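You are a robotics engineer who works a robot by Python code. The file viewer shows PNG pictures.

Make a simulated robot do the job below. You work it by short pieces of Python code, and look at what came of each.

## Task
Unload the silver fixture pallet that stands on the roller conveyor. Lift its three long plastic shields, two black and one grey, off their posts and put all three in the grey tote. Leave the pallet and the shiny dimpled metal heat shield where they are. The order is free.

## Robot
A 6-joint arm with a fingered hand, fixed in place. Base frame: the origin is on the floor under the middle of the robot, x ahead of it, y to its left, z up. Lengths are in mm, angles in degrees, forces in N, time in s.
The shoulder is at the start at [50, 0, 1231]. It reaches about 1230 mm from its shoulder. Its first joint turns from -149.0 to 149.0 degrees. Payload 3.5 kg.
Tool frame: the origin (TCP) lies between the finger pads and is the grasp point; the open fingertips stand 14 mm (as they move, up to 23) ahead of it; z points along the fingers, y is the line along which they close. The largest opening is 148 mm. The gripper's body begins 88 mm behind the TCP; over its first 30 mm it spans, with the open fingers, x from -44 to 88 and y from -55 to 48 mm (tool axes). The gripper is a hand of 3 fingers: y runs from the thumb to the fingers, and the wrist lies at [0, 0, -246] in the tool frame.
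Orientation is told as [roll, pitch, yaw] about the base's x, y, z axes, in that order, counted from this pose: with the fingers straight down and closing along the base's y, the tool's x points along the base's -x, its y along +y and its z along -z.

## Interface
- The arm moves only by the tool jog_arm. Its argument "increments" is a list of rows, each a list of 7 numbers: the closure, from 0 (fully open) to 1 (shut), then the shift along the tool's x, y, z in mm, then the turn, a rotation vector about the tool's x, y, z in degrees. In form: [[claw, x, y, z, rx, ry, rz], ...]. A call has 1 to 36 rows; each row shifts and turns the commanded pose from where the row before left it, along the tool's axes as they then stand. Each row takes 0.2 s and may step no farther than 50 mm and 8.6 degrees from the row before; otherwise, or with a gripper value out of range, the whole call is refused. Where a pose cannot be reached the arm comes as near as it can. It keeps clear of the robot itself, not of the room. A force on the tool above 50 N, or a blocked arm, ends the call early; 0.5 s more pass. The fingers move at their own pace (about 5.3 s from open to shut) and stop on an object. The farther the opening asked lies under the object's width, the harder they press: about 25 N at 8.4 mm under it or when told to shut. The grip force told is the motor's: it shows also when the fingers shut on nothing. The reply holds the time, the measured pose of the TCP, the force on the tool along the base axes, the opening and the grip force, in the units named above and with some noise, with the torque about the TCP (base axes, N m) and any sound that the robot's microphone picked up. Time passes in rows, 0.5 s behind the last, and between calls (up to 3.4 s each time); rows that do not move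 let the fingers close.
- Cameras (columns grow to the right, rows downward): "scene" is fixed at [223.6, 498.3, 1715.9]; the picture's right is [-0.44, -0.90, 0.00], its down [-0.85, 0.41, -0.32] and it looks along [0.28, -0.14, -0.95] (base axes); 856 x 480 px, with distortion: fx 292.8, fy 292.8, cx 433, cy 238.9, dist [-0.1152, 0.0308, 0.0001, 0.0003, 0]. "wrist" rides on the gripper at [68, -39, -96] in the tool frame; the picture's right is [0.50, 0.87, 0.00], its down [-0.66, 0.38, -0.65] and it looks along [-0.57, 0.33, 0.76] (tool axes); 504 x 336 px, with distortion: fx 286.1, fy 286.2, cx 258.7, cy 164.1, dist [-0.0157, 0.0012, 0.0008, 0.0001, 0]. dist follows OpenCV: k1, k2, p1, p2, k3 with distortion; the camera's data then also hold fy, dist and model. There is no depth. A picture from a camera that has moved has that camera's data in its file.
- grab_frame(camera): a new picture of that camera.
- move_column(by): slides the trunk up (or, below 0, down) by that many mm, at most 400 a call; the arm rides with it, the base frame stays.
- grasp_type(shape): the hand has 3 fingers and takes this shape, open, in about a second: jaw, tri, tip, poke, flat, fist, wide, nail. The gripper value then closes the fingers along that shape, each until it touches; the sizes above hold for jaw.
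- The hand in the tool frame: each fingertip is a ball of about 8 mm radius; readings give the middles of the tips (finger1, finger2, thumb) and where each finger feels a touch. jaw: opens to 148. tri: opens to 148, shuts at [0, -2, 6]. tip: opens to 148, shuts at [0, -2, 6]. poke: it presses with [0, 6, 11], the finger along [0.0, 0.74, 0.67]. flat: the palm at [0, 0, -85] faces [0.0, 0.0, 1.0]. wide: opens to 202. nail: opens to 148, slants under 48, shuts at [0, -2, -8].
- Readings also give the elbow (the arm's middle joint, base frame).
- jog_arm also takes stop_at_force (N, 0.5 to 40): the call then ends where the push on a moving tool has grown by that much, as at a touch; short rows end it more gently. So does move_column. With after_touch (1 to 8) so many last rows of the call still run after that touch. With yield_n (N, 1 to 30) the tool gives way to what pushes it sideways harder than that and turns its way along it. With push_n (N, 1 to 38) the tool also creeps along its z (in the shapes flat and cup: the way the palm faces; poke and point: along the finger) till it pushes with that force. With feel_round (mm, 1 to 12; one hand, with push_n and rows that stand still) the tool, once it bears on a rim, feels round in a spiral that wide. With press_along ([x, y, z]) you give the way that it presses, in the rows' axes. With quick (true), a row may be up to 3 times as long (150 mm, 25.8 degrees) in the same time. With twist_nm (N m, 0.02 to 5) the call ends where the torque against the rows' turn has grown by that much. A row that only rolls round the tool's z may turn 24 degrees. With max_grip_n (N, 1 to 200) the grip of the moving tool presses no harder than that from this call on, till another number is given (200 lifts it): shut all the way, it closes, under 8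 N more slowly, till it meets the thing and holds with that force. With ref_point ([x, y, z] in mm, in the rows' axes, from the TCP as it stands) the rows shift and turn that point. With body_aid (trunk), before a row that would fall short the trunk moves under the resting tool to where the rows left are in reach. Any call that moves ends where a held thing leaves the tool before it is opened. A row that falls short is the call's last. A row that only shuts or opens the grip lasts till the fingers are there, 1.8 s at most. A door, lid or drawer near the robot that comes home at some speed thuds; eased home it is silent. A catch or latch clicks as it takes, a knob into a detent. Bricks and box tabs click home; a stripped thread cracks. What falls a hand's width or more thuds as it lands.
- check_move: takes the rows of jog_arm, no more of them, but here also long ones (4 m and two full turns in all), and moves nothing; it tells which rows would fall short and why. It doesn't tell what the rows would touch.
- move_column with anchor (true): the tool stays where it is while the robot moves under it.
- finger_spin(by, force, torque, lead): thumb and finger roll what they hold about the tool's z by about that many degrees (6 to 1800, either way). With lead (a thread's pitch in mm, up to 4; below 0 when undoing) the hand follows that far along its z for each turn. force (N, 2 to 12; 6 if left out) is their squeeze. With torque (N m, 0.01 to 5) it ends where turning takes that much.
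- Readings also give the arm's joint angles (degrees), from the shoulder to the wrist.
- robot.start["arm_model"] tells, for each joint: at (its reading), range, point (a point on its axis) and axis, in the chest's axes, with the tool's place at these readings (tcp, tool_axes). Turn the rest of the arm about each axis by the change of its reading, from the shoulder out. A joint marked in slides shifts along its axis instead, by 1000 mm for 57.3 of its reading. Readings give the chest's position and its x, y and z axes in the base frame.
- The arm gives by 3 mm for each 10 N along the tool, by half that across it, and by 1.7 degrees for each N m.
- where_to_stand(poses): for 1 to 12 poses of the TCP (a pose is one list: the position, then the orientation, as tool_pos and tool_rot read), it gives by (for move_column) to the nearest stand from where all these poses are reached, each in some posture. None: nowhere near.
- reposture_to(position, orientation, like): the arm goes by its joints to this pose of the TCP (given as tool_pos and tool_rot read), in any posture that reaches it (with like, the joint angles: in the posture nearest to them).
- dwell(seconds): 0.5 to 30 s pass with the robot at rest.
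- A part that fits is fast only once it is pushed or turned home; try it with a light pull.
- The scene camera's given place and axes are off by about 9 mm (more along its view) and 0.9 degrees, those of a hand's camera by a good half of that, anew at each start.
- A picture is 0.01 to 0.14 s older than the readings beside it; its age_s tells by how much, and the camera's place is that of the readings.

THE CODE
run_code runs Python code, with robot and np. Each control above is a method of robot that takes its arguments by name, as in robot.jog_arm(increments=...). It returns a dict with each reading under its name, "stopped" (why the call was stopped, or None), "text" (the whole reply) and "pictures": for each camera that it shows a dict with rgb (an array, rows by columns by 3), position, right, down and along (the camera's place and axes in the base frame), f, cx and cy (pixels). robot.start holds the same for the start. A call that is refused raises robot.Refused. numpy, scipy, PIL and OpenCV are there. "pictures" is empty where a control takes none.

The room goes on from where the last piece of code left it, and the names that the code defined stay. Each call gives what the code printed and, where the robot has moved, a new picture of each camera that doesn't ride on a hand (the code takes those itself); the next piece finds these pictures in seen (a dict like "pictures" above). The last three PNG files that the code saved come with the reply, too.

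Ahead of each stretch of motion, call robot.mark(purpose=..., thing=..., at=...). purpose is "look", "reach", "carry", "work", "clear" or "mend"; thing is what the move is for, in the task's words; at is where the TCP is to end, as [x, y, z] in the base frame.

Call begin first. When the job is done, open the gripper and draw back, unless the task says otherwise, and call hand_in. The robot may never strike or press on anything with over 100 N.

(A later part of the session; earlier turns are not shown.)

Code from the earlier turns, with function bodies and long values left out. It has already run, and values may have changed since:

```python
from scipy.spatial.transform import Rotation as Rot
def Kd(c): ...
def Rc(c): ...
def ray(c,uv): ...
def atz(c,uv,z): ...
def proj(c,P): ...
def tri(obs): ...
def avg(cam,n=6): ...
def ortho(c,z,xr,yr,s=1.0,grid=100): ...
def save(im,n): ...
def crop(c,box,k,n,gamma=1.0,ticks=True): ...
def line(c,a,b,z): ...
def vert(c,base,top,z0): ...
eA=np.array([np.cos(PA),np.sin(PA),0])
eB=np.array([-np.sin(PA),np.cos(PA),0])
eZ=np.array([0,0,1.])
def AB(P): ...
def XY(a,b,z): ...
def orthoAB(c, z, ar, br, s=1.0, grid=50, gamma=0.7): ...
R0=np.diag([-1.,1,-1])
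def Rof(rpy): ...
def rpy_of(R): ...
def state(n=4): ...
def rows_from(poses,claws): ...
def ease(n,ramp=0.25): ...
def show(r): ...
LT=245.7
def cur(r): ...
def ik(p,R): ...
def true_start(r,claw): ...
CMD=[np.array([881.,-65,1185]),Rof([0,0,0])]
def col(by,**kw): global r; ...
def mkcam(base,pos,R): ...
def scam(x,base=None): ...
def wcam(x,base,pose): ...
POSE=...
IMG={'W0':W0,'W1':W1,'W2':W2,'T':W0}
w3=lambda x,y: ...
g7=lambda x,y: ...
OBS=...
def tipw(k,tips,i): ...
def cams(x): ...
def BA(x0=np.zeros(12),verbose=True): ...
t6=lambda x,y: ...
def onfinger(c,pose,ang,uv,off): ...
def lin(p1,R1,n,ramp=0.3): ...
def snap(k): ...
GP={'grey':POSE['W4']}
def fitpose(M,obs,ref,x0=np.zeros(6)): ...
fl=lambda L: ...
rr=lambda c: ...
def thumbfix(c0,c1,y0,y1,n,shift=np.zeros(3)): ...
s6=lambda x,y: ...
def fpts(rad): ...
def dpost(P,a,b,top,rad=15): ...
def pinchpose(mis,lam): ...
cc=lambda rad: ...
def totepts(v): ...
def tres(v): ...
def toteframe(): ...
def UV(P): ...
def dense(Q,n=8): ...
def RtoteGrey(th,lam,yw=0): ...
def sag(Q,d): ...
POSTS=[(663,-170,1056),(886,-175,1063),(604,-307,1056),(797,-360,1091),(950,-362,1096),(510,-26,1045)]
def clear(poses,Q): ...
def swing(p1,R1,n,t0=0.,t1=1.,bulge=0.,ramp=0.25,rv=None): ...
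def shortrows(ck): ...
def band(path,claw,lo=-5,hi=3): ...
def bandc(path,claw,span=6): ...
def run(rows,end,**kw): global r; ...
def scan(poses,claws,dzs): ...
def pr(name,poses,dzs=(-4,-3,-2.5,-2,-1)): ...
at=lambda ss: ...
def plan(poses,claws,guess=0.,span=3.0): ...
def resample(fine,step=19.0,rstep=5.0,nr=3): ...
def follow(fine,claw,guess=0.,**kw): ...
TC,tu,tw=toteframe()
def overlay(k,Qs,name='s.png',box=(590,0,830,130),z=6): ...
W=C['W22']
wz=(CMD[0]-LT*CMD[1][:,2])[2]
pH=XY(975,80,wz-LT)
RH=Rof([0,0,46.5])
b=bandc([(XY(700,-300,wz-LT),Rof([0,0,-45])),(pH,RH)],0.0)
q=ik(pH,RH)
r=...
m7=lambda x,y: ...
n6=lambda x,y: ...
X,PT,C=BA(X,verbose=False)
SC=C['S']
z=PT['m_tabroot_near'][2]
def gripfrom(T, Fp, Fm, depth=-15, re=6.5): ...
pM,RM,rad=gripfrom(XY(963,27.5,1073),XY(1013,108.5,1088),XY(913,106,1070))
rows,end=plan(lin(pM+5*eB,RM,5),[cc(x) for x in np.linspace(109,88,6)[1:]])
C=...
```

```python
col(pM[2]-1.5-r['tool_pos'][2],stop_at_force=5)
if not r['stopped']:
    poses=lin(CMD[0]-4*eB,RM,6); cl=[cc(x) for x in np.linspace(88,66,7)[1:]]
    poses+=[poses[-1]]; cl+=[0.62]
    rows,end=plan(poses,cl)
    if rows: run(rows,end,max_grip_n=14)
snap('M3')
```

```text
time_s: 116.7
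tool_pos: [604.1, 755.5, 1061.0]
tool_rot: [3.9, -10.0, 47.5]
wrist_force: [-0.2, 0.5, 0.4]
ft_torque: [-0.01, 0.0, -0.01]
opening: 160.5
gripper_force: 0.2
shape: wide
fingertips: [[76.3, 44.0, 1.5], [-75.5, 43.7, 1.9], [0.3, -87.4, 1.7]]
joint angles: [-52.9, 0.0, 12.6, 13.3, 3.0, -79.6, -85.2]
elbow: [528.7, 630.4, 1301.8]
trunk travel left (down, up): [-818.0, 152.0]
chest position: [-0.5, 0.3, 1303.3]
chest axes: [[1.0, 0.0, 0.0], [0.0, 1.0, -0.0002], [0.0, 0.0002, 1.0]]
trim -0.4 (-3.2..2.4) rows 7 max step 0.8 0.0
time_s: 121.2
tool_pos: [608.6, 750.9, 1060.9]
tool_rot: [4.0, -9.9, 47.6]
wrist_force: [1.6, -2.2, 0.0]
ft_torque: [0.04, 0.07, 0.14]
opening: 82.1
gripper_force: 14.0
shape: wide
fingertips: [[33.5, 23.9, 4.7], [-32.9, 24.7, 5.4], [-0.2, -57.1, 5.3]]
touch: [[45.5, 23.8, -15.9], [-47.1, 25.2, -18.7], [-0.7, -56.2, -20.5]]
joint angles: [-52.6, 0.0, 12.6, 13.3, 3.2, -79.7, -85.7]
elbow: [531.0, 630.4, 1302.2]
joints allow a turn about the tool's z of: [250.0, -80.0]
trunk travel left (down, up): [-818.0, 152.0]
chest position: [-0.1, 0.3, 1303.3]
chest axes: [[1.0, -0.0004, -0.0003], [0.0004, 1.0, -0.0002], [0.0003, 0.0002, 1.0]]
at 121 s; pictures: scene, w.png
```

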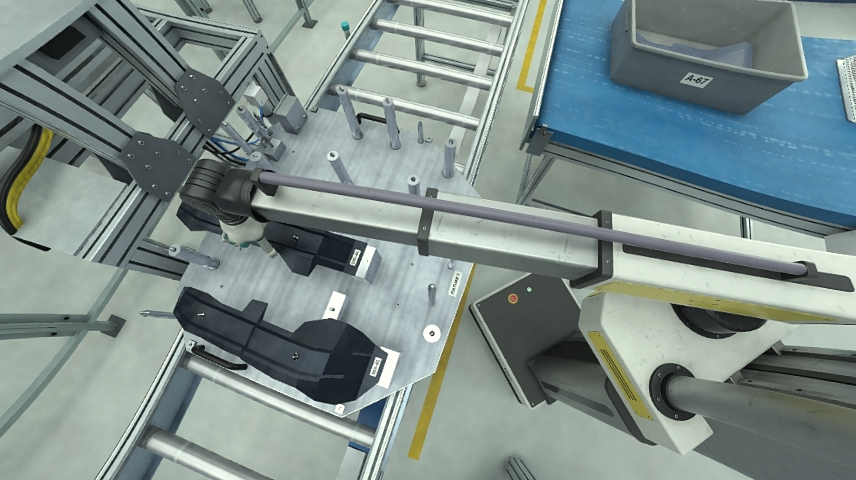

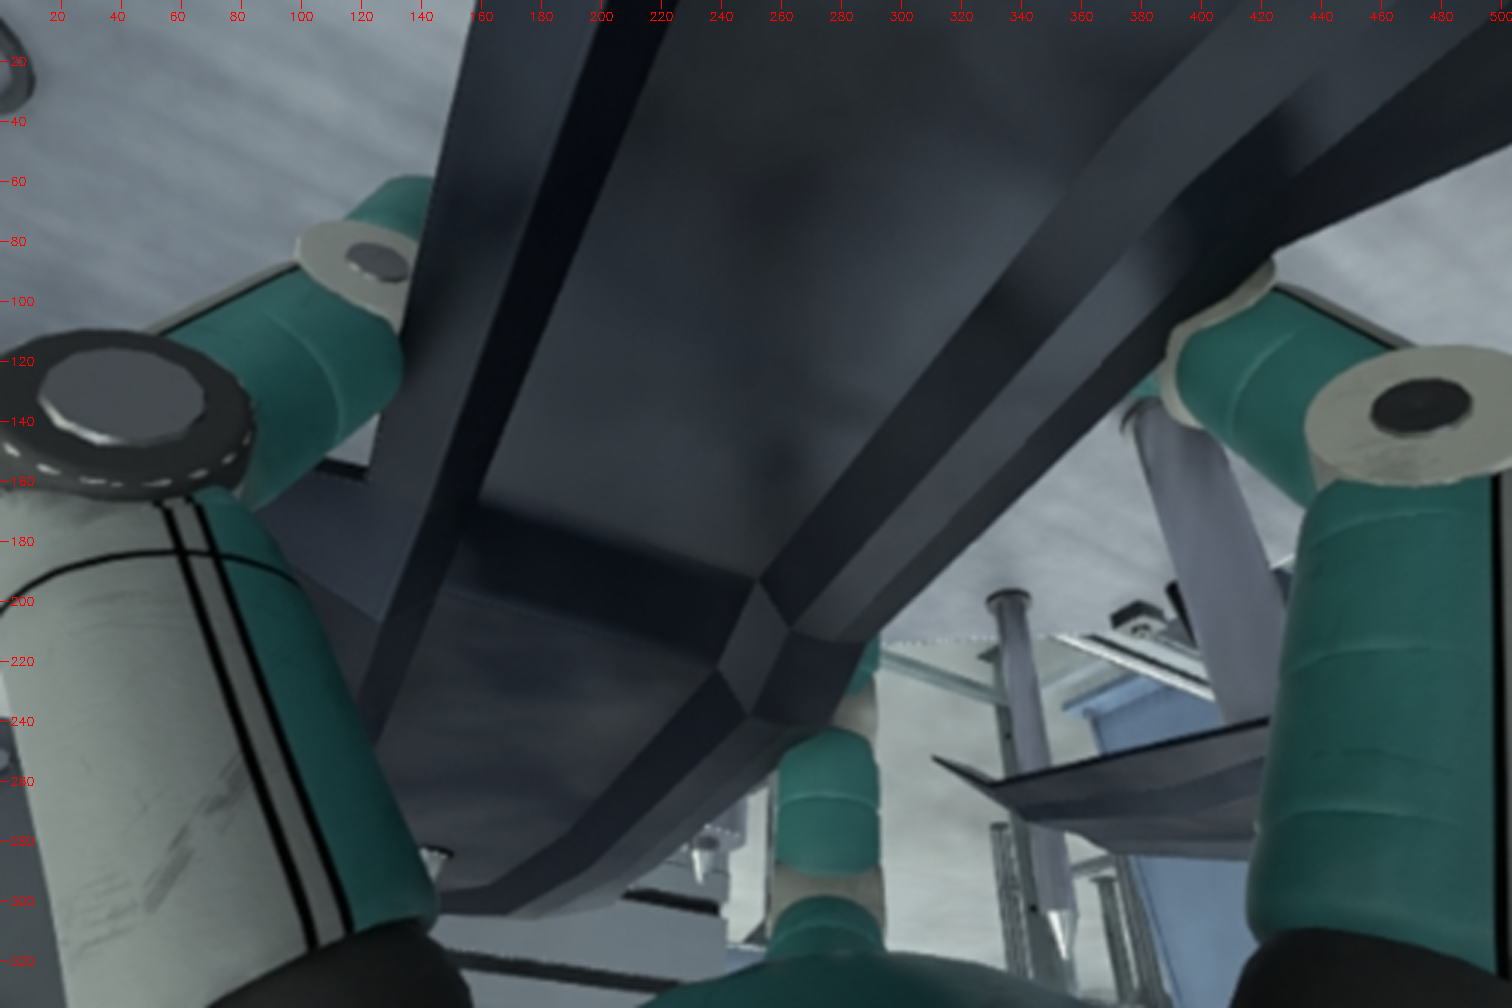

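```python
GP['mid']=POSE['M3']
robot.mark(purpose='carry',thing='middle black shield',at=list(map(float,TC+95*tw+920*eZ)))
t_0=r['touch']; print(t_0)
def held(t0,tol=5):
    t=r.get('touch')
    try: return np.abs(np.array(t,float)[:,2]-np.array(t0,float)[:,2]).max()<tol
    except Exception: return False
col(9,stop_at_force=12)
if not r['stopped'] and held(t_0): col(21,stop_at_force=10)
snap('M4')
```

```text
[[45.5, 23.8, -15.9], [-47.1, 25.2, -18.7], [-0.7, -56.2, -20.5]]
time_s: 122.2
tool_pos: [606.8, 751.8, 1069.0]
tool_rot: [3.8, -10.0, 47.5]
wrist_force: [0.1, 0.2, -1.9]
ft_torque: [0.04, 0.01, 0.01]
opening: 81.2
gripper_force: 13.6
shape: wide
fingertips: [[32.3, 23.6, 4.0], [-30.6, 23.8, 4.4], [-0.1, -58.2, 4.9]]
touch: [[46.0, 25.4, -14.7], [-45.9, 24.6, -19.2], [-0.5, -55.5, -20.9]]
joint angles: [-52.6, 0.0, 12.6, 13.3, 3.1, -79.7, -85.5]
elbow: [528.6, 628.0, 1312.4]
trunk travel left (down, up): [-827.0, 143.0]
chest position: [-0.1, 0.2, 1311.5]
chest axes: [[1.0, 0.0004, -0.0001], [-0.0004, 1.0, -0.0003], [0.0001, 0.0003, 1.0]]
time_s: 124.0
tool_pos: [606.5, 752.8, 1091.2]
tool_rot: [3.8, -10.0, 47.5]
wrist_force: [0.5, 0.1, -1.9]
ft_torque: [0.0, 0.07, -0.03]
opening: 80.9
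gripper_force: 11.9
shape: wide
fingertips: [[31.0, 25.2, 3.8], [-31.2, 25.3, 5.2], [0.3, -58.2, 5.0]]
touch: [[45.2, 24.9, -14.5], [-46.4, 25.5, -19.2], [-0.3, -56.1, -20.7]]
joint angles: [-52.7, 0.0, 12.6, 13.3, 3.1, -79.7, -85.5]
elbow: [527.4, 631.0, 1335.3]
trunk travel left (down, up): [-848.0, 122.0]
chest position: [-0.6, 1.7, 1332.8]
chest axes: [[1.0, 0.0, -0.0001], [0.0, 1.0, -0.0003], [0.0001, 0.0003, 1.0]]
at 124 s; pictures: scene, w.png
```

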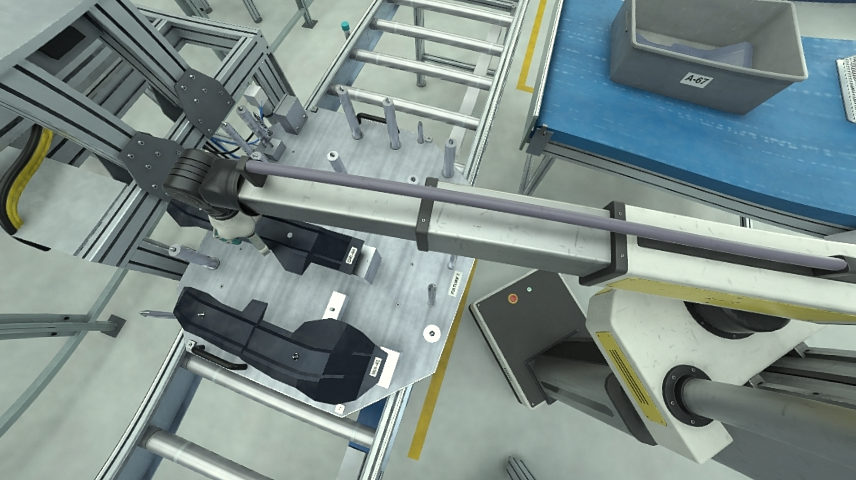

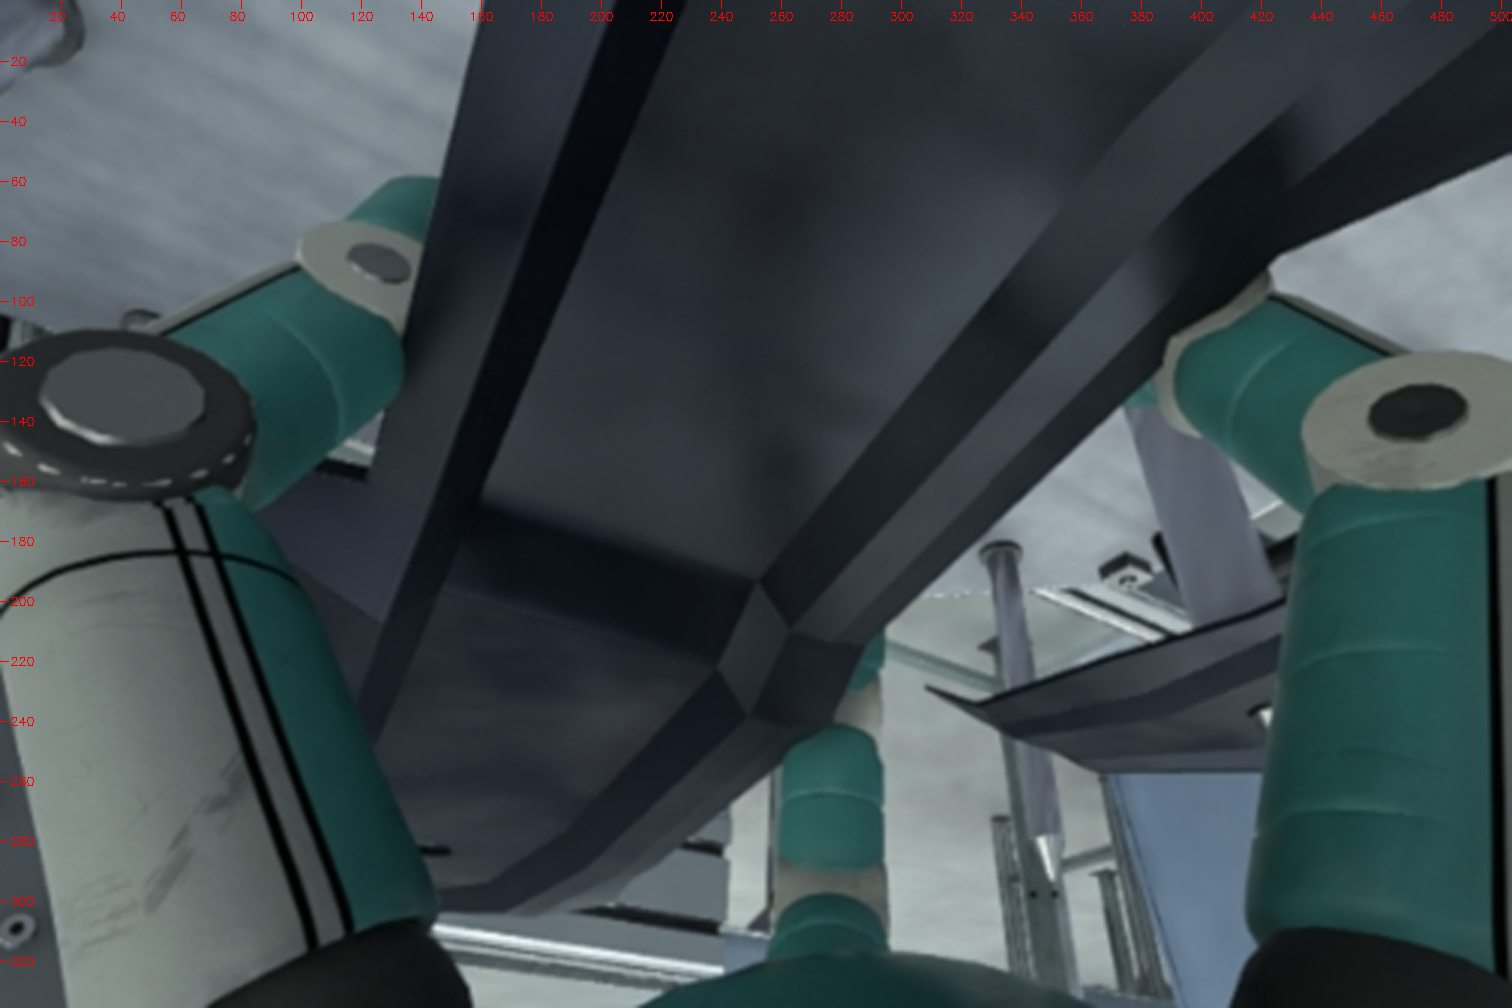

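```python
C=cams(X)
for nm,o in [('m_end-',[(C['W17'],w3(584,102)),(SC,m7(1421,485)),(C['W15'],w3(310,80))]),('m_blk',[(C['W17'],w3(557,176)),(SC,m7(1480,512)),(C['W15'],w3(298,175))]),('n_end-',[(C['W17'],w3(132,121)),(SC,n6(1338,474))]),('n_blk',[(C['W17'],w3(157,184)),(SC,n6(1410,469))]),('bolt1',[(C['M1'],w3(390,695)),(SC,(167.5,193.5))]),('bolt2',[(C['M1'],w3(359,769)),(SC,(154.5,186))])]:
    P,e=tri(o); PT[nm]=P; print(nm,AB(P).round(1),e)
ze=PT['m_end-'][2]
MOUT=np.array([PT['m_end-'],atz(SC,m7(1338,459),ze),atz(SC,m7(1120,385),1060),PT['m_tabroot_near'],PT['m_tab_near'],PT['m_tab_far'],PT['m_tabroot_far'],PT['m_tip-'],PT['m_tip+'],PT['m_wing'],PT['m_step_hi+'],PT['m_step_lo+'],atz(SC,m7(795,540),1065),atz(SC,m7(893,680),1056),atz(SC,m7(1000,712),1052),atz(SC,m7(1063,625),1052),atz(SC,m7(1245,678),ze),atz(SC,m7(1330,710),ze)])
print(np.array([AB(q) for q in MOUT]).round())
p,R=GP['mid']; MT=(MOUT-p)@R
def Rtote(th,lam,yw=0): return RtoteGrey(th,lam,yw)
for th,lam,yw in[(8,0,0),(8,2,0),(8,-2,0),(8,2,1.5)]:
    R=Rtote(th,lam,yw);Q=UV(TC+MT@R.T);T_=UV(TC+np.array(r['fingertips'])@R.T)
    print(th,lam,yw,Q.min(0).round(),Q.max(0).round(),Q[[0,17,7,8]].round().tolist(),(T_[:,2]-8).round())
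col(115)
```

```text
m_end- [ 729.4    8.9 1000. ] [array([-0.3,  0.6]), array([-0.3,  0.1]), array([1. , 0.5])]
m_blk [ 705.5   12.8 1001.2] [array([-0.5,  1.5]), array([-0.5,  0.2]), array([1.7, 0.4])]
n_end- [592.6 240.6 999.8] [array([-0.3, -0.5]), array([ 0.3, -0.1])]
n_blk [567.6 231.  999.9] [array([0.1, 0.1]), array([-0.,  0.])]
bolt1 [1312.    47.9 1035.7] [array([ 0.2, -0.1]), array([-0.1, -0.1])]
bolt2 [1313.2   47.4 1076.4] [array([0., 0.]), array([0., 0.])]
[[ 729.    9. 1000.]
 [ 762.    8. 1000.]
 [ 822.   20. 1060.]
 [ 983.   29. 1074.]
 [ 994.   -3. 1072.]
 [1071.    8. 1083.]
 [1086.   33. 1089.]
 [1199.   32. 1083.]
 [1194.  101. 1086.]
 [1127.  126. 1091.]
 [ 995.  108. 1087.]
 [ 983.  107. 1079.]
 [ 904.  104. 1065.]
 [ 856.  137. 1056.]
 [ 819.  135. 1052.]
 [ 810.  102. 1052.]
 [ 763.   94. 1000.]
 [ 730.   95. 1000.]]
8 0 0 [-235.  -54.  -29.] [243.  89.  22.] [[243.0, 68.0, -24.0], [240.0, -18.0, -18.0], [-235.0, 58.0, -23.0], [-232.0, -11.0, -15.0]] [ -8. -10. -21.]
8 2 0 [-235.  -55.  -37.] [242.  89.  23.] [[242.0, 67.0, -32.0], [239.0, -20.0, -26.0], [-235.0, 59.0, -15.0], [-232.0, -10.0, -7.0]] [ -9.  -9. -21.]
8 -2 0 [-234.  -54.  -31.] [243.  89.  25.] [[243.0, 69.0, -15.0], [240.0, -17.0, -10.0], [-234.0, 56.0, -31.0], [-231.0, -12.0, -23.0]] [ -7. -11. -21.]
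8 2 1.5 [-237.  -52.  -37.] [240.  88.  23.] [[240.0, 73.0, -32.0], [239.0, -13.0, -26.0], [-237.0, 53.0, -15.0], [-232.0, -16.0, -7.0]] [ -9.  -9. -21.]
time_s: 125.9
tool_pos: [607.7, 751.9, 1206.3]
tool_rot: [3.8, -10.0, 47.5]
wrist_force: [0.3, 0.9, -1.8]
ft_torque: [0.03, 0.06, 0.02]
opening: 80.9
gripper_force: 12.3
shape: wide
fingertips: [[31.0, 25.2, 3.8], [-31.2, 25.3, 5.2], [0.3, -58.2, 5.0]]
touch: [[44.7, 24.6, -15.3], [-45.7, 25.0, -19.3], [0.6, -56.3, -19.0]]
joint angles: [-52.6, 0.0, 12.6, 13.3, 3.1, -79.7, -85.5]
elbow: [533.0, 631.6, 1447.6]
trunk travel left (down, up): [-963.0, 7.0]
chest position: [-0.0, 2.0, 1447.8]
chest axes: [[1.0, 0.0, -0.0002], [0.0, 1.0, -0.0004], [0.0002, 0.0004, 1.0]]
at 126 s; pictures: scene
```

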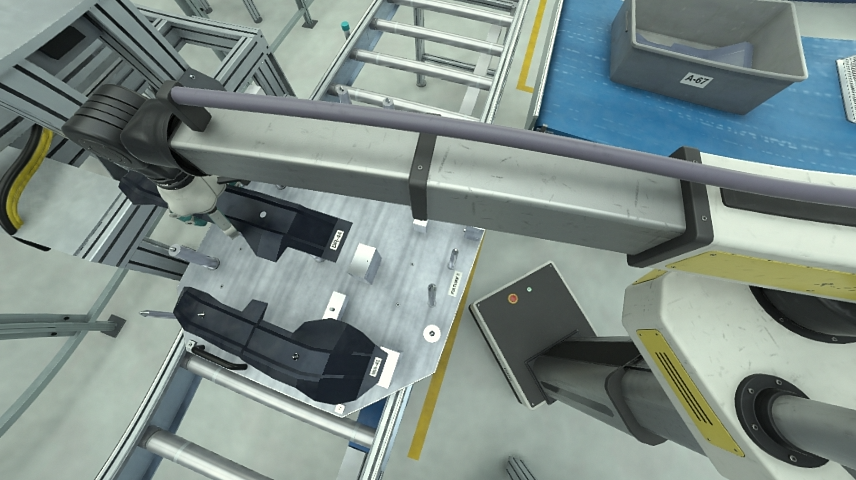

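```python
def repo(p,R,claw,mid):
    global r
    CMD[0],CMD[1]=true_start(r,claw)
    wz=(CMD[0]-LT*CMD[1][:,2])[2]
    p=p.copy(); p[2]=wz+LT*R[2,2]; w=p-LT*R[:,2]
    b=bandc([(XY(700,-400,wz-LT),Rof([0,0,mid])),(w-LT*eZ,Rof([0,0,rpy_of(R)[2]]))],claw); p[2]+=b[0]
    q=ik(p,R); print(b,q); ext=(q['rad']-440)/17.453
    r=robot.reposture_to(position=list(map(float,p)),orientation=list(map(float,rpy_of(R))),like=list(map(float,[q['q1'],0,ext/2,ext/2,q['q5'],q['q6'],q['q7']]))); print(r['text'])
    CMD[0],CMD[1]=true_start(r,claw)
R2=Rtote(8.5,0); p2=TC+2*tu+78*tw+1200*eZ
q=ik(p2,R2); print(q)
if q['rad']<996:
    repo(p2,R2,0.62,-45)
    snap('M5'); p,R=cur(r); Q=UV(p+MT@R.T); print(Q.min(0),Q.max(0))
```

```text
{'q1': np.float64(55.6), 'rad': np.float64(993.6), 'wz': np.float64(1443.0), 'q5': np.float64(2.0), 'q6': np.float64(-81.7), 'q7': np.float64(-13.9)}
(np.float64(-0.5454545454545452), np.float64(4.363636363636363)) {'q1': np.float64(55.6), 'rad': np.float64(993.6), 'wz': np.float64(1447.0), 'q5': np.float64(2.0), 'q6': np.float64(-81.7), 'q7': np.float64(-13.9)}
Traceback (most recent call last):
  File "code62", line 14, in <module>
    repo(p2,R2,0.62,-45)
    ~~~~^^^^^^^^^^^^^^^^
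  File "code62", line 9, in repo
    r=robot.reposture_to(position=list(map(float,p)),orientation=list(map(float,rpy_of(R))),like=list(map(float,[q['q1'],0,ext/2,ext/2,q['q5'],q['q6'],q['q7']]))); print(r['text'])
Refused: it found no way there; nothing moved
at 126 s; pictures: scene
```

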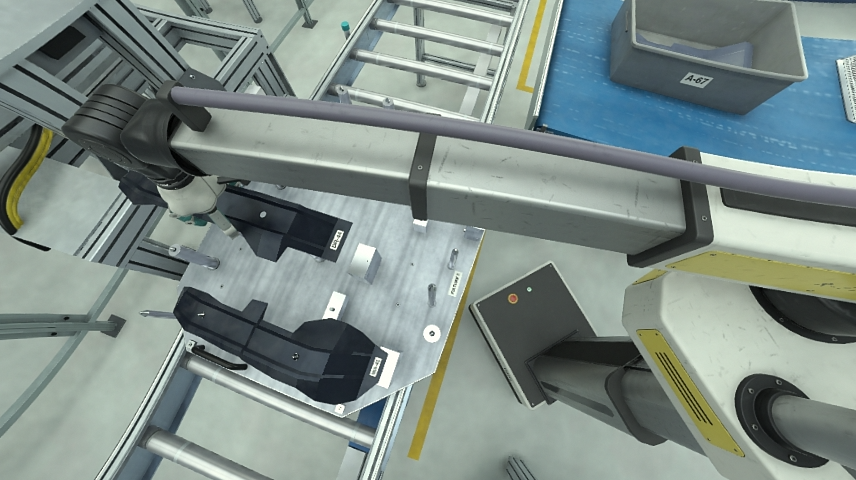

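```python
def fk(q1,rad,wz,q5,q6,q7):
    R=Rot.from_euler('z',-q1,degrees=True).as_matrix()@Rot.from_euler('XYZ',[q5,-90-q6,-90-q7],degrees=True).as_matrix()@R0
    return np.array([50+rad*np.cos(np.radians(q1)),-rad*np.sin(np.radians(q1)),wz])+LT*R[:,2],R
qa=np.array(list(ik(*CMD).values()));qb=np.array(list(ik(p2,R2).values()));qb[2]=qa[2]
POSTS+=[(872,63,1068),(1105,69,1088),(1185,181,1049),(1120,-100,1055)]
path=[fk(*(qa+(qb-qa)*t)) for t in np.linspace(0,1,81)]
cl=clear(path,dense(MT)); print(min(c[0] for c in cl),min(c[1] for c in cl if c[1] is not None),max((p+MT@R.T)@eA for p,R in [path[0]]).max(),max(((p+MT@R.T)@eA).max() for p,R in path))
if min(c[0] for c in cl)>25:
    repo(*path[40],0.62,0)
    if held(t_0) and not r['stopped']:
        repo(p2,R2,0.62,-90)
    snap('M5'); p,R=cur(r); Q=UV(p+MT@R.T); print(Q.min(0),Q.max(0))
```

```text
53 122 1198.6498522619022 1205.7787982996983
(np.float64(-1.818181818181818), np.float64(4.7272727272727275)) {'q1': np.float64(1.5), 'rad': np.float64(942.3), 'wz': np.float64(1445.7), 'q5': np.float64(2.6), 'q6': np.float64(-80.6), 'q7': np.float64(-49.7)}
time_s: 129.7
tool_pos: [1032.5, -16.1, 1205.6]
tool_rot: [7.8, -5.7, -42.5]
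wrist_force: [-0.1, -0.3, -1.9]
ft_torque: [0.07, 0.01, 0.02]
opening: 80.9
gripper_force: 12.7
shape: wide
fingertips: [[31.0, 25.2, 3.8], [-31.2, 25.3, 5.2], [0.3, -58.2, 5.0]]
touch: [[45.8, 24.9, -15.0], [-46.5, 25.3, -19.4], [-0.4, -55.3, -20.9]]
joint angles: [1.4, 0.0, 14.1, 14.6, 2.2, -80.6, -49.5]
elbow: [891.7, -21.4, 1446.8]
trunk travel left (down, up): [-963.0, 7.0]
chest position: [-0.1, 1.5, 1447.8]
chest axes: [[1.0, 0.0, -0.0002], [0.0, 1.0, -0.0001], [0.0002, 0.0001, 1.0]]
(np.float64(-0.36363636363636376), np.float64(5.454545454545454)) {'q1': np.float64(55.6), 'rad': np.float64(993.6), 'wz': np.float64(1447.0), 'q5': np.float64(2.0), 'q6': np.float64(-81.7), 'q7': np.float64(-13.9)}
time_s: 133.5
tool_pos: [639.8, -843.4, 1205.0]
tool_rot: [8.4, -0.1, -131.9]
wrist_force: [0.2, 0.2, -1.6]
ft_torque: [0.01, -0.02, 0.02]
opening: 80.9
gripper_force: 12.0
shape: wide
fingertips: [[31.0, 25.2, 3.8], [-31.2, 25.3, 5.2], [0.3, -58.2, 5.0]]
touch: [[45.1, 24.2, -15.2], [-46.9, 24.1, -19.5], [0.0, -56.5, -19.9]]
joint angles: [55.5, 0.0, 15.7, 15.9, 2.0, -81.7, -13.7]
elbow: [557.3, -734.5, 1446.4]
trunk travel left (down, up): [-963.0, 7.0]
chest position: [-1.3, 0.3, 1448.0]
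chest axes: [[1.0, 0.0, -0.0001], [0.0, 1.0, 0.0002], [0.0001, -0.0002, 1.0]]
[-232.11204526   23.54921116 1174.85084809] [ 245.46323544  166.32361319 1226.89641609]
at 134 s; pictures: scene, w.png
```

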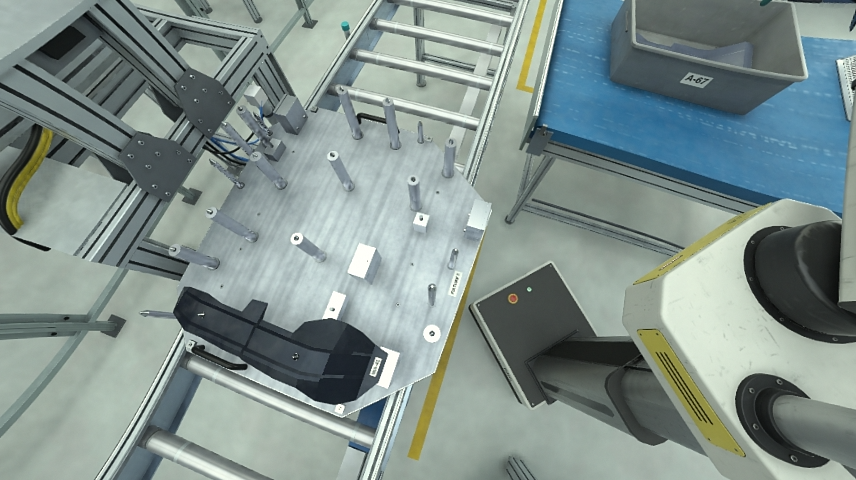

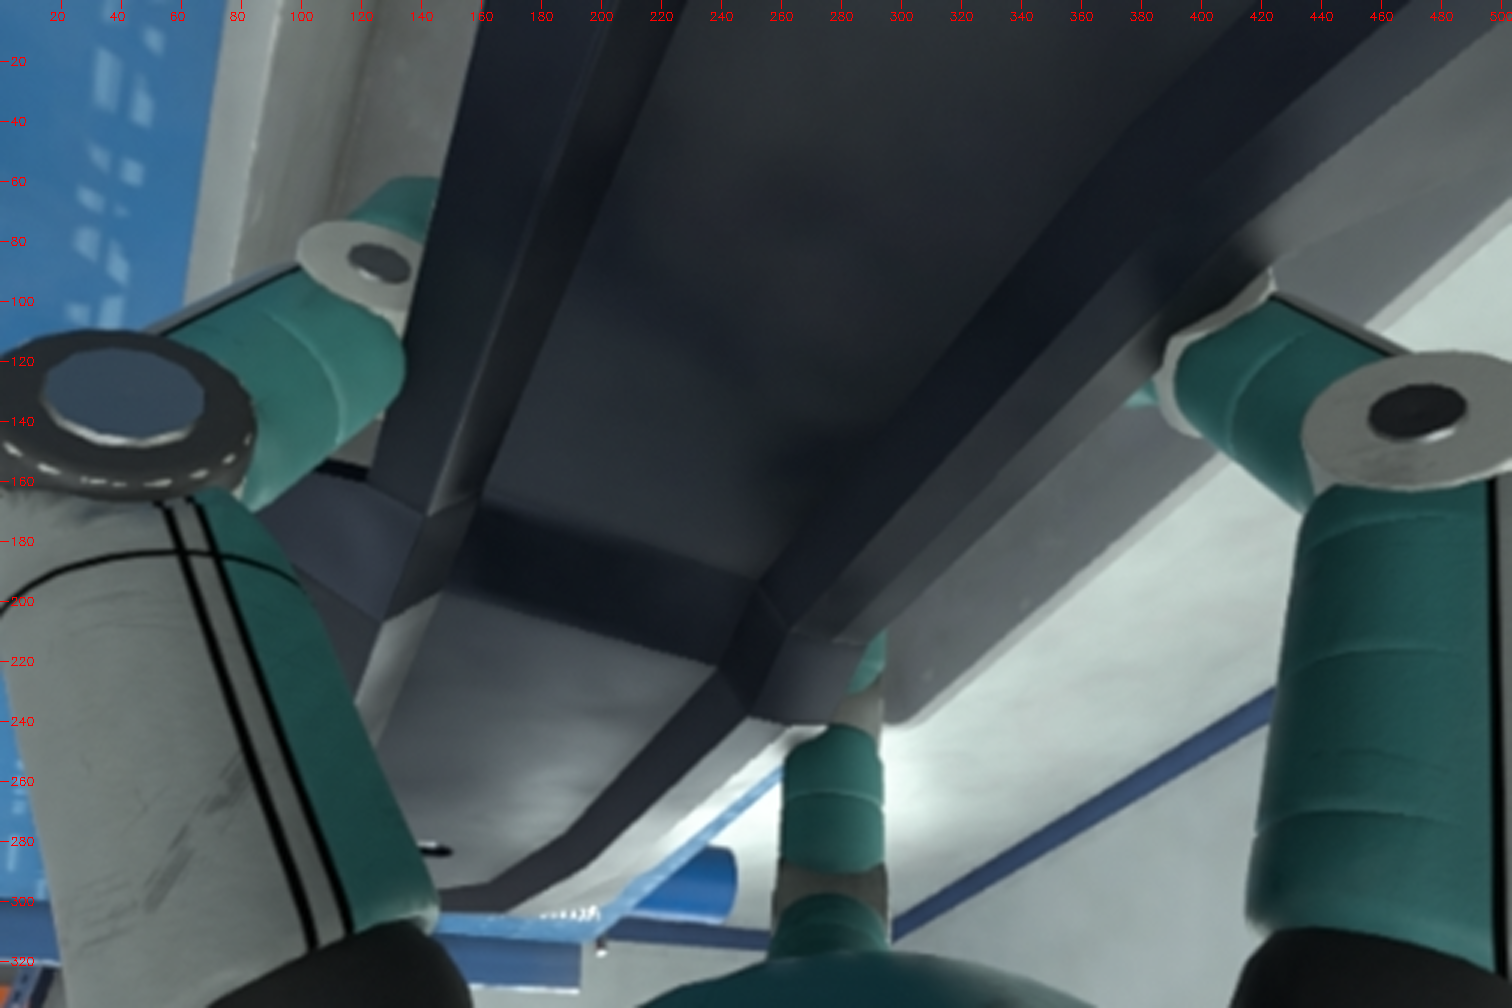

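```python
C=cams(X);W=C['M5']
rim=UV(np.array([atz(W,w3(*u),1050) for u in[(268,20),(234,270),(224,20),(190,270)]])); print(rim.round())
print(UV(np.array([atz(W,w3(*u),887) for u in[(372,20),(335,190)]])).round())
if rim[:2,1].min()>176:
    col(-255)
    if not r['stopped']: col(-45,stop_at_force=2.5)
    if r['stopped']: CMD[0],CMD[1]=true_start(r,0.62)
    snap('M6'); p,R=cur(r); Q=UV(p+MT@R.T); print(Q.min(0),Q.max(0)); overlay('M6',[])
```

```text
[[ -39.  187. 1050.]
 [-116.  185. 1050.]
 [ -44.  196. 1050.]
 [-122.  196. 1050.]]
[[ -90.  183.  887.]
 [-173.  182.  887.]]
time_s: 136.9
tool_pos: [639.1, -843.8, 949.5]
tool_rot: [8.4, -0.1, -131.9]
wrist_force: [0.0, 0.2, -1.1]
ft_torque: [-0.03, -0.06, 0.0]
opening: 80.9
gripper_force: 12.2
shape: wide
fingertips: [[31.0, 25.2, 3.8], [-31.2, 25.3, 5.2], [0.3, -58.2, 5.0]]
touch: [[44.4, 25.7, -15.5], [-45.9, 24.1, -19.4], [0.5, -56.1, -19.6]]
joint angles: [55.5, 0.0, 15.8, 15.9, 1.9, -81.7, -13.8]
elbow: [554.4, -736.3, 1194.1]
trunk travel left (down, up): [-708.0, 262.0]
chest position: [-0.0, -1.2, 1192.8]
chest axes: [[1.0, 0.0, -0.0001], [0.0, 1.0, 0.0002], [0.0001, -0.0002, 1.0]]
time_s: 140.0
tool_pos: [637.9, -842.5, 913.2]
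tool_rot: [8.7, 0.2, -131.8]
wrist_force: [-0.2, -0.5, -1.9]
ft_torque: [-0.01, 0.01, 0.0]
opening: 68.6
gripper_force: 2.8
shape: wide
fingertips: [[30.9, 20.3, 5.3], [-29.9, 19.8, 5.1], [-1.0, -46.9, 5.1]]
touch: [[44.4, 19.3, -14.1], [-45.8, 21.1, -23.4], [-0.5, -56.2, -45.2]]
joint angles: [55.6, 0.0, 15.8, 15.8, 2.3, -81.5, -13.9]
elbow: [554.2, -735.7, 1154.2]
trunk travel left (down, up): [-671.0, 299.0]
chest position: [-0.3, -0.8, 1154.8]
chest axes: [[1.0, -0.0001, 0.0], [0.0001, 1.0, 0.0001], [0.0, -0.0001, 1.0]]
stopped: the force on the tool changed by as much as was asked; the commanded pose is now the measured one
[-232.68265104   25.84278594  883.79769867] [244.8748611  168.2816715  935.01360476]
at 140 s; pictures: scene, w.png, s.png
```

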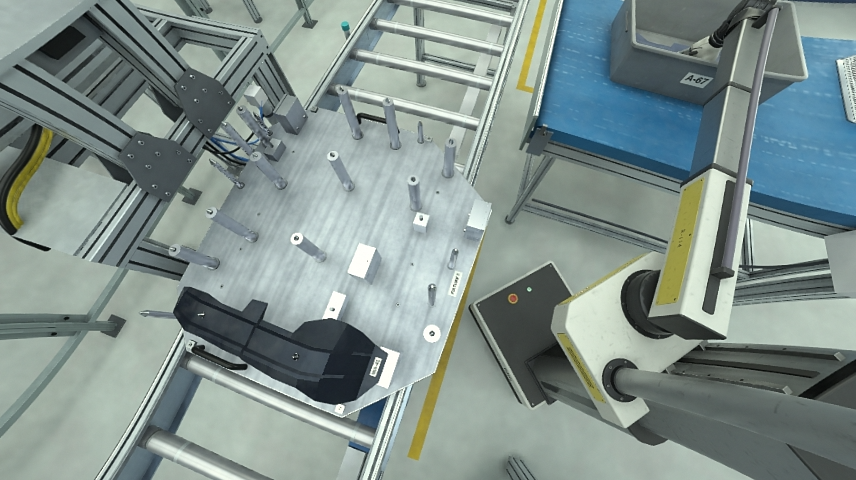

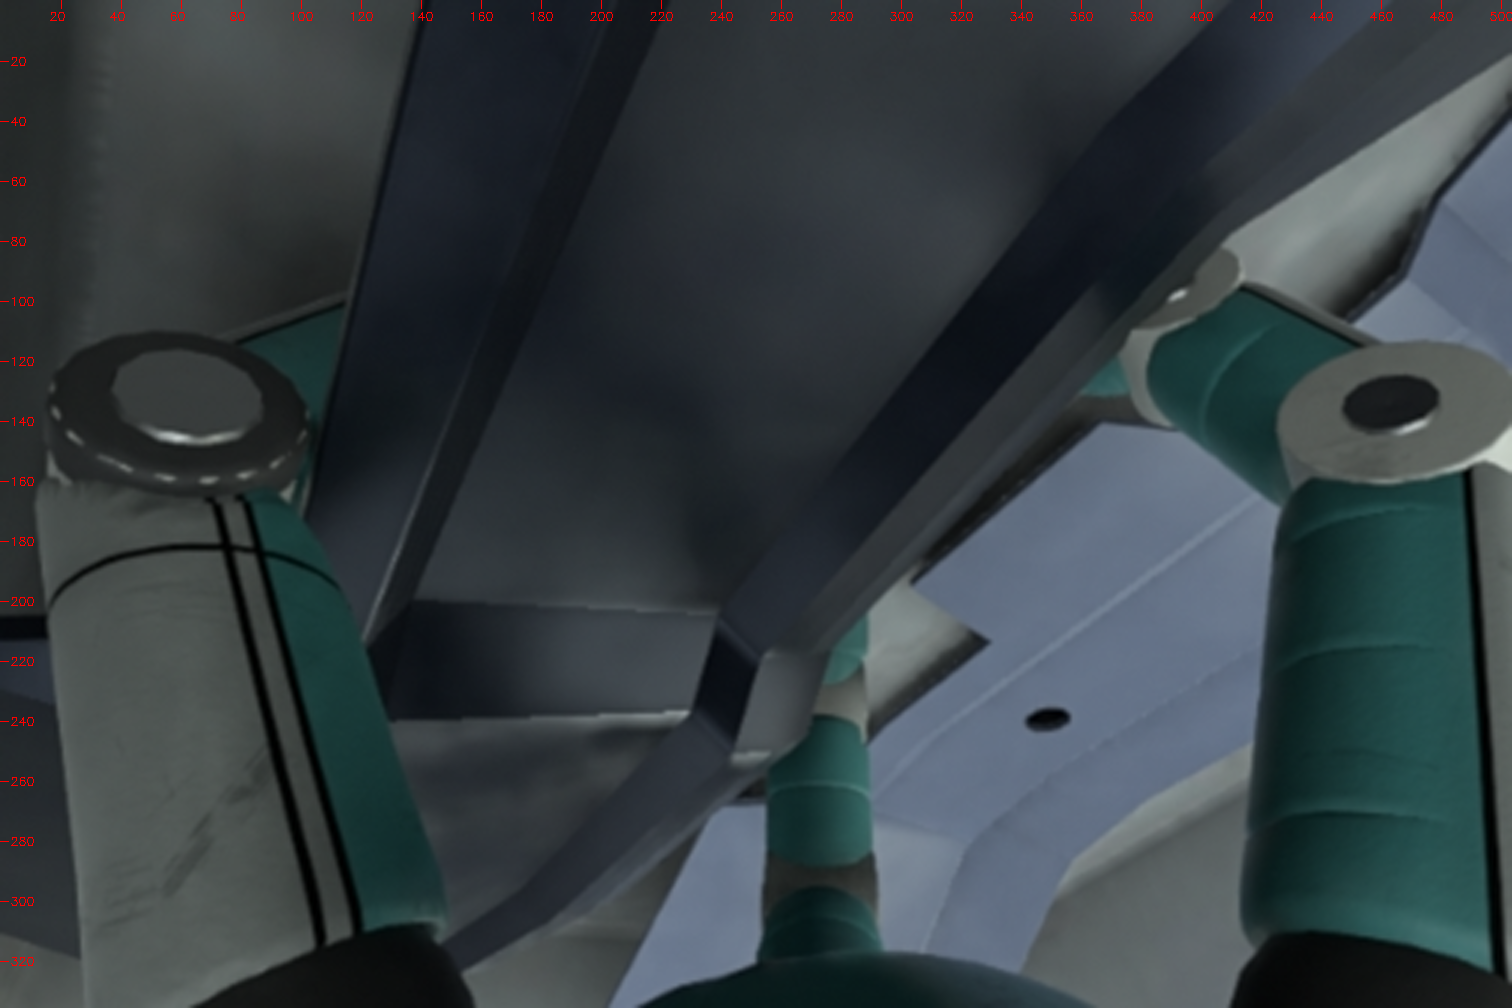

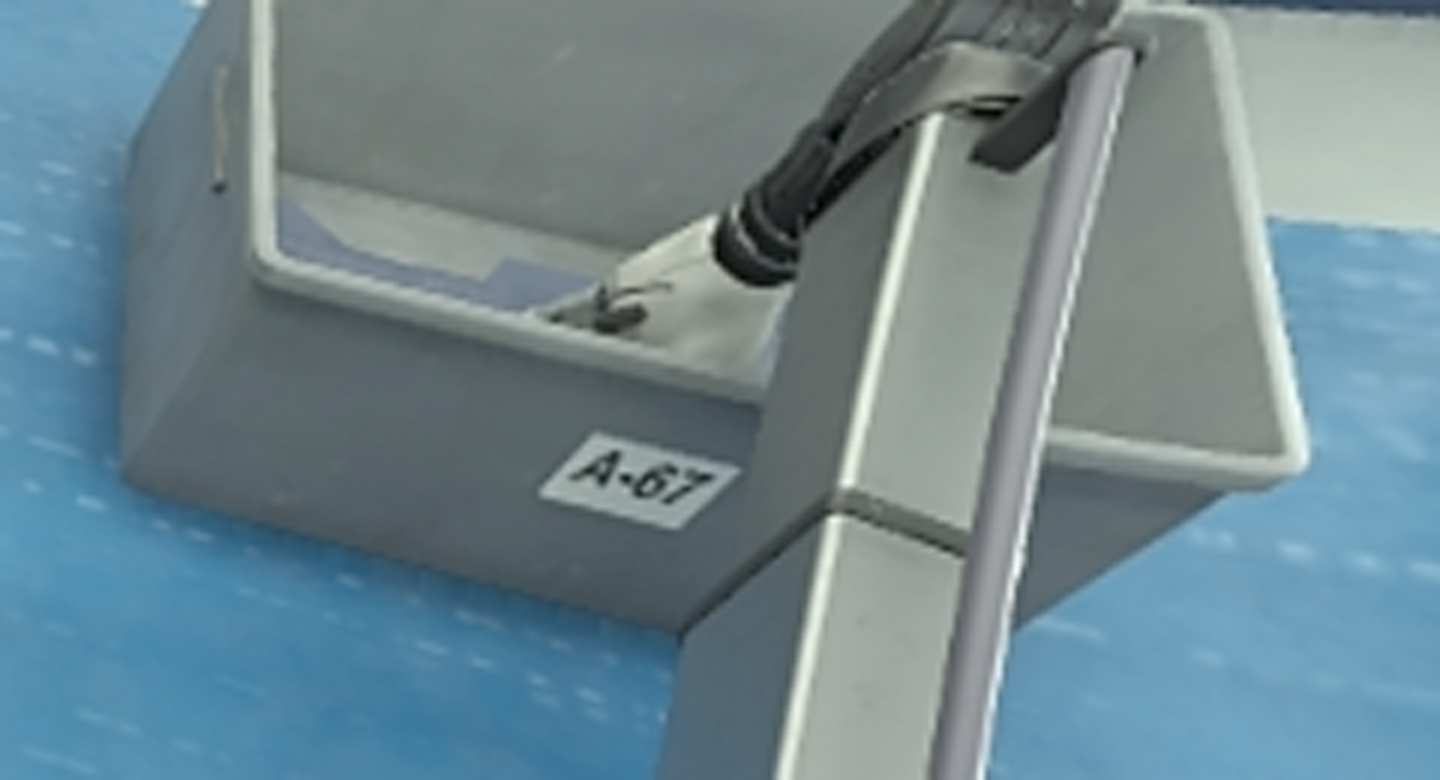

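```python
robot.mark(purpose='clear',thing='middle black shield',at=list(map(float,CMD[0]+250*eZ)))
r=robot.jog_arm(increments=[[float(c),0,0,0,0,0,0] for c in (cc(62),cc(82))]); print(r['text'])
snap('M7')
```

```text
time_s: 142.9
tool_pos: [638.1, -842.5, 913.2]
tool_rot: [8.7, 0.2, -131.8]
wrist_force: [-0.4, 0.0, -0.3]
mean force: [-0.02, 0.0, -0.2]
ft_torque: [-0.01, 0.02, 0.0]
opening: 147.0
gripper_force: 0.0
shape: wide
fingertips: [[70.9, 41.8, 6.1], [-70.8, 41.0, 5.4], [-0.5, -82.7, 6.0]]
joint angles: [55.6, 0.0, 15.8, 15.8, 2.3, -81.5, -13.9]
elbow: [554.2, -735.7, 1154.2]
joints allow a turn about the tool's z of: [180.0, -150.0]
trunk travel left (down, up): [-671.0, 299.0]
chest position: [-0.3, -0.8, 1154.8]
chest axes: [[1.0, 0.0001, 0.0], [-0.0001, 1.0, 0.0001], [0.0, -0.0001, 1.0]]
at 143 s; pictures: scene, w.png
```

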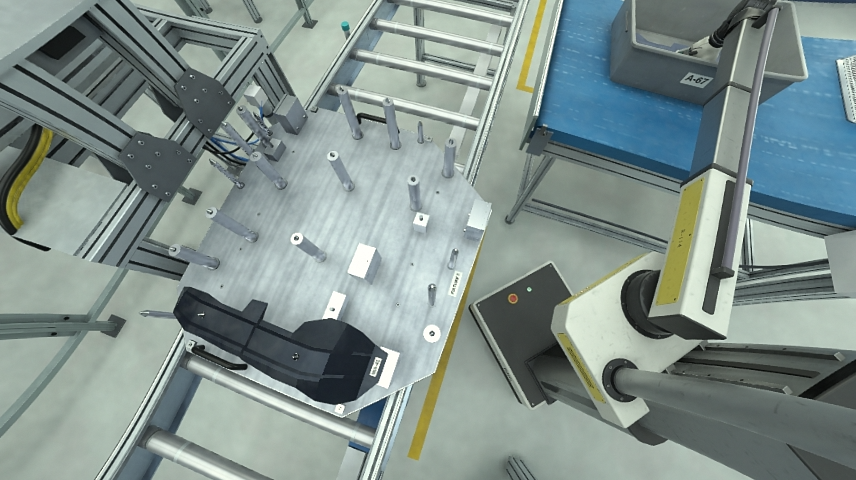

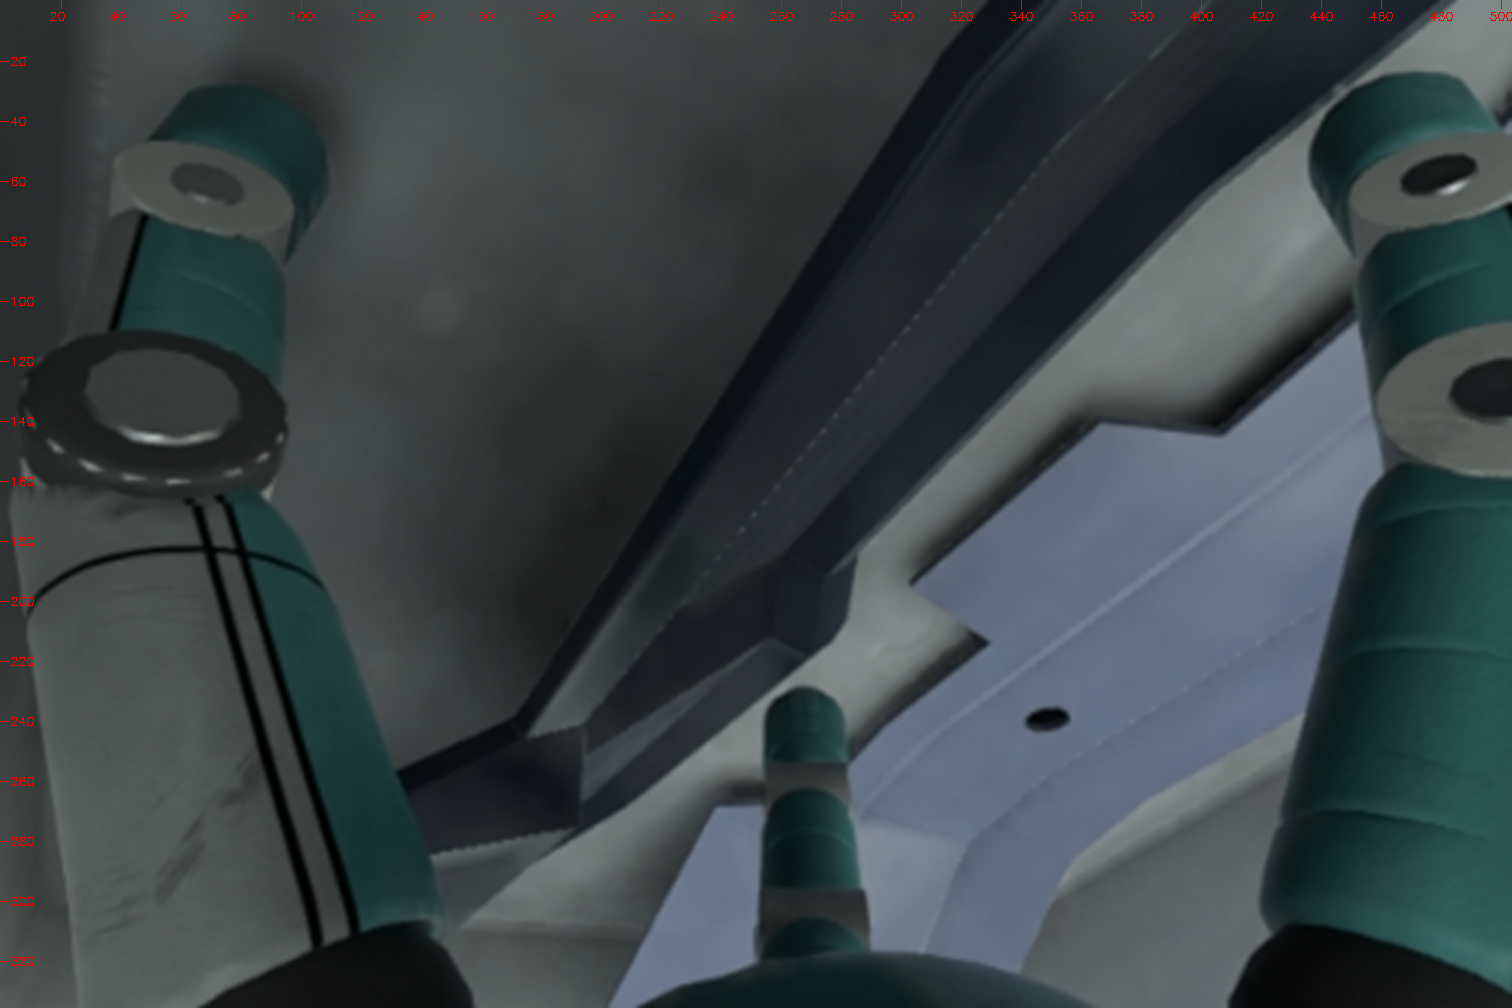

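```python
col(255)
snap('M8'); overlay('M8',[]); crop(IMG['M8'],(0,0,504,336),3,'w.png',0.75)
```

```text
time_s: 146.4
tool_pos: [637.9, -842.6, 1168.4]
tool_rot: [8.7, 0.2, -131.8]
wrist_force: [0.1, 0.0, -0.2]
ft_torque: [-0.02, 0.02, -0.02]
opening: 147.9
gripper_force: 0.1
shape: wide
fingertips: [[71.3, 40.7, 6.1], [-70.8, 41.0, 5.4], [-0.5, -82.7, 6.0]]
joint angles: [55.6, 0.0, 15.8, 15.8, 2.3, -81.5, -13.9]
elbow: [554.5, -734.4, 1412.4]
trunk travel left (down, up): [-926.0, 44.0]
chest position: [-0.0, -0.1, 1410.8]
chest axes: [[1.0, 0.0, 0.0], [0.0, 1.0, 0.0002], [0.0, -0.0002, 1.0]]
at 146 s; pictures: scene, s.png, w.png
```

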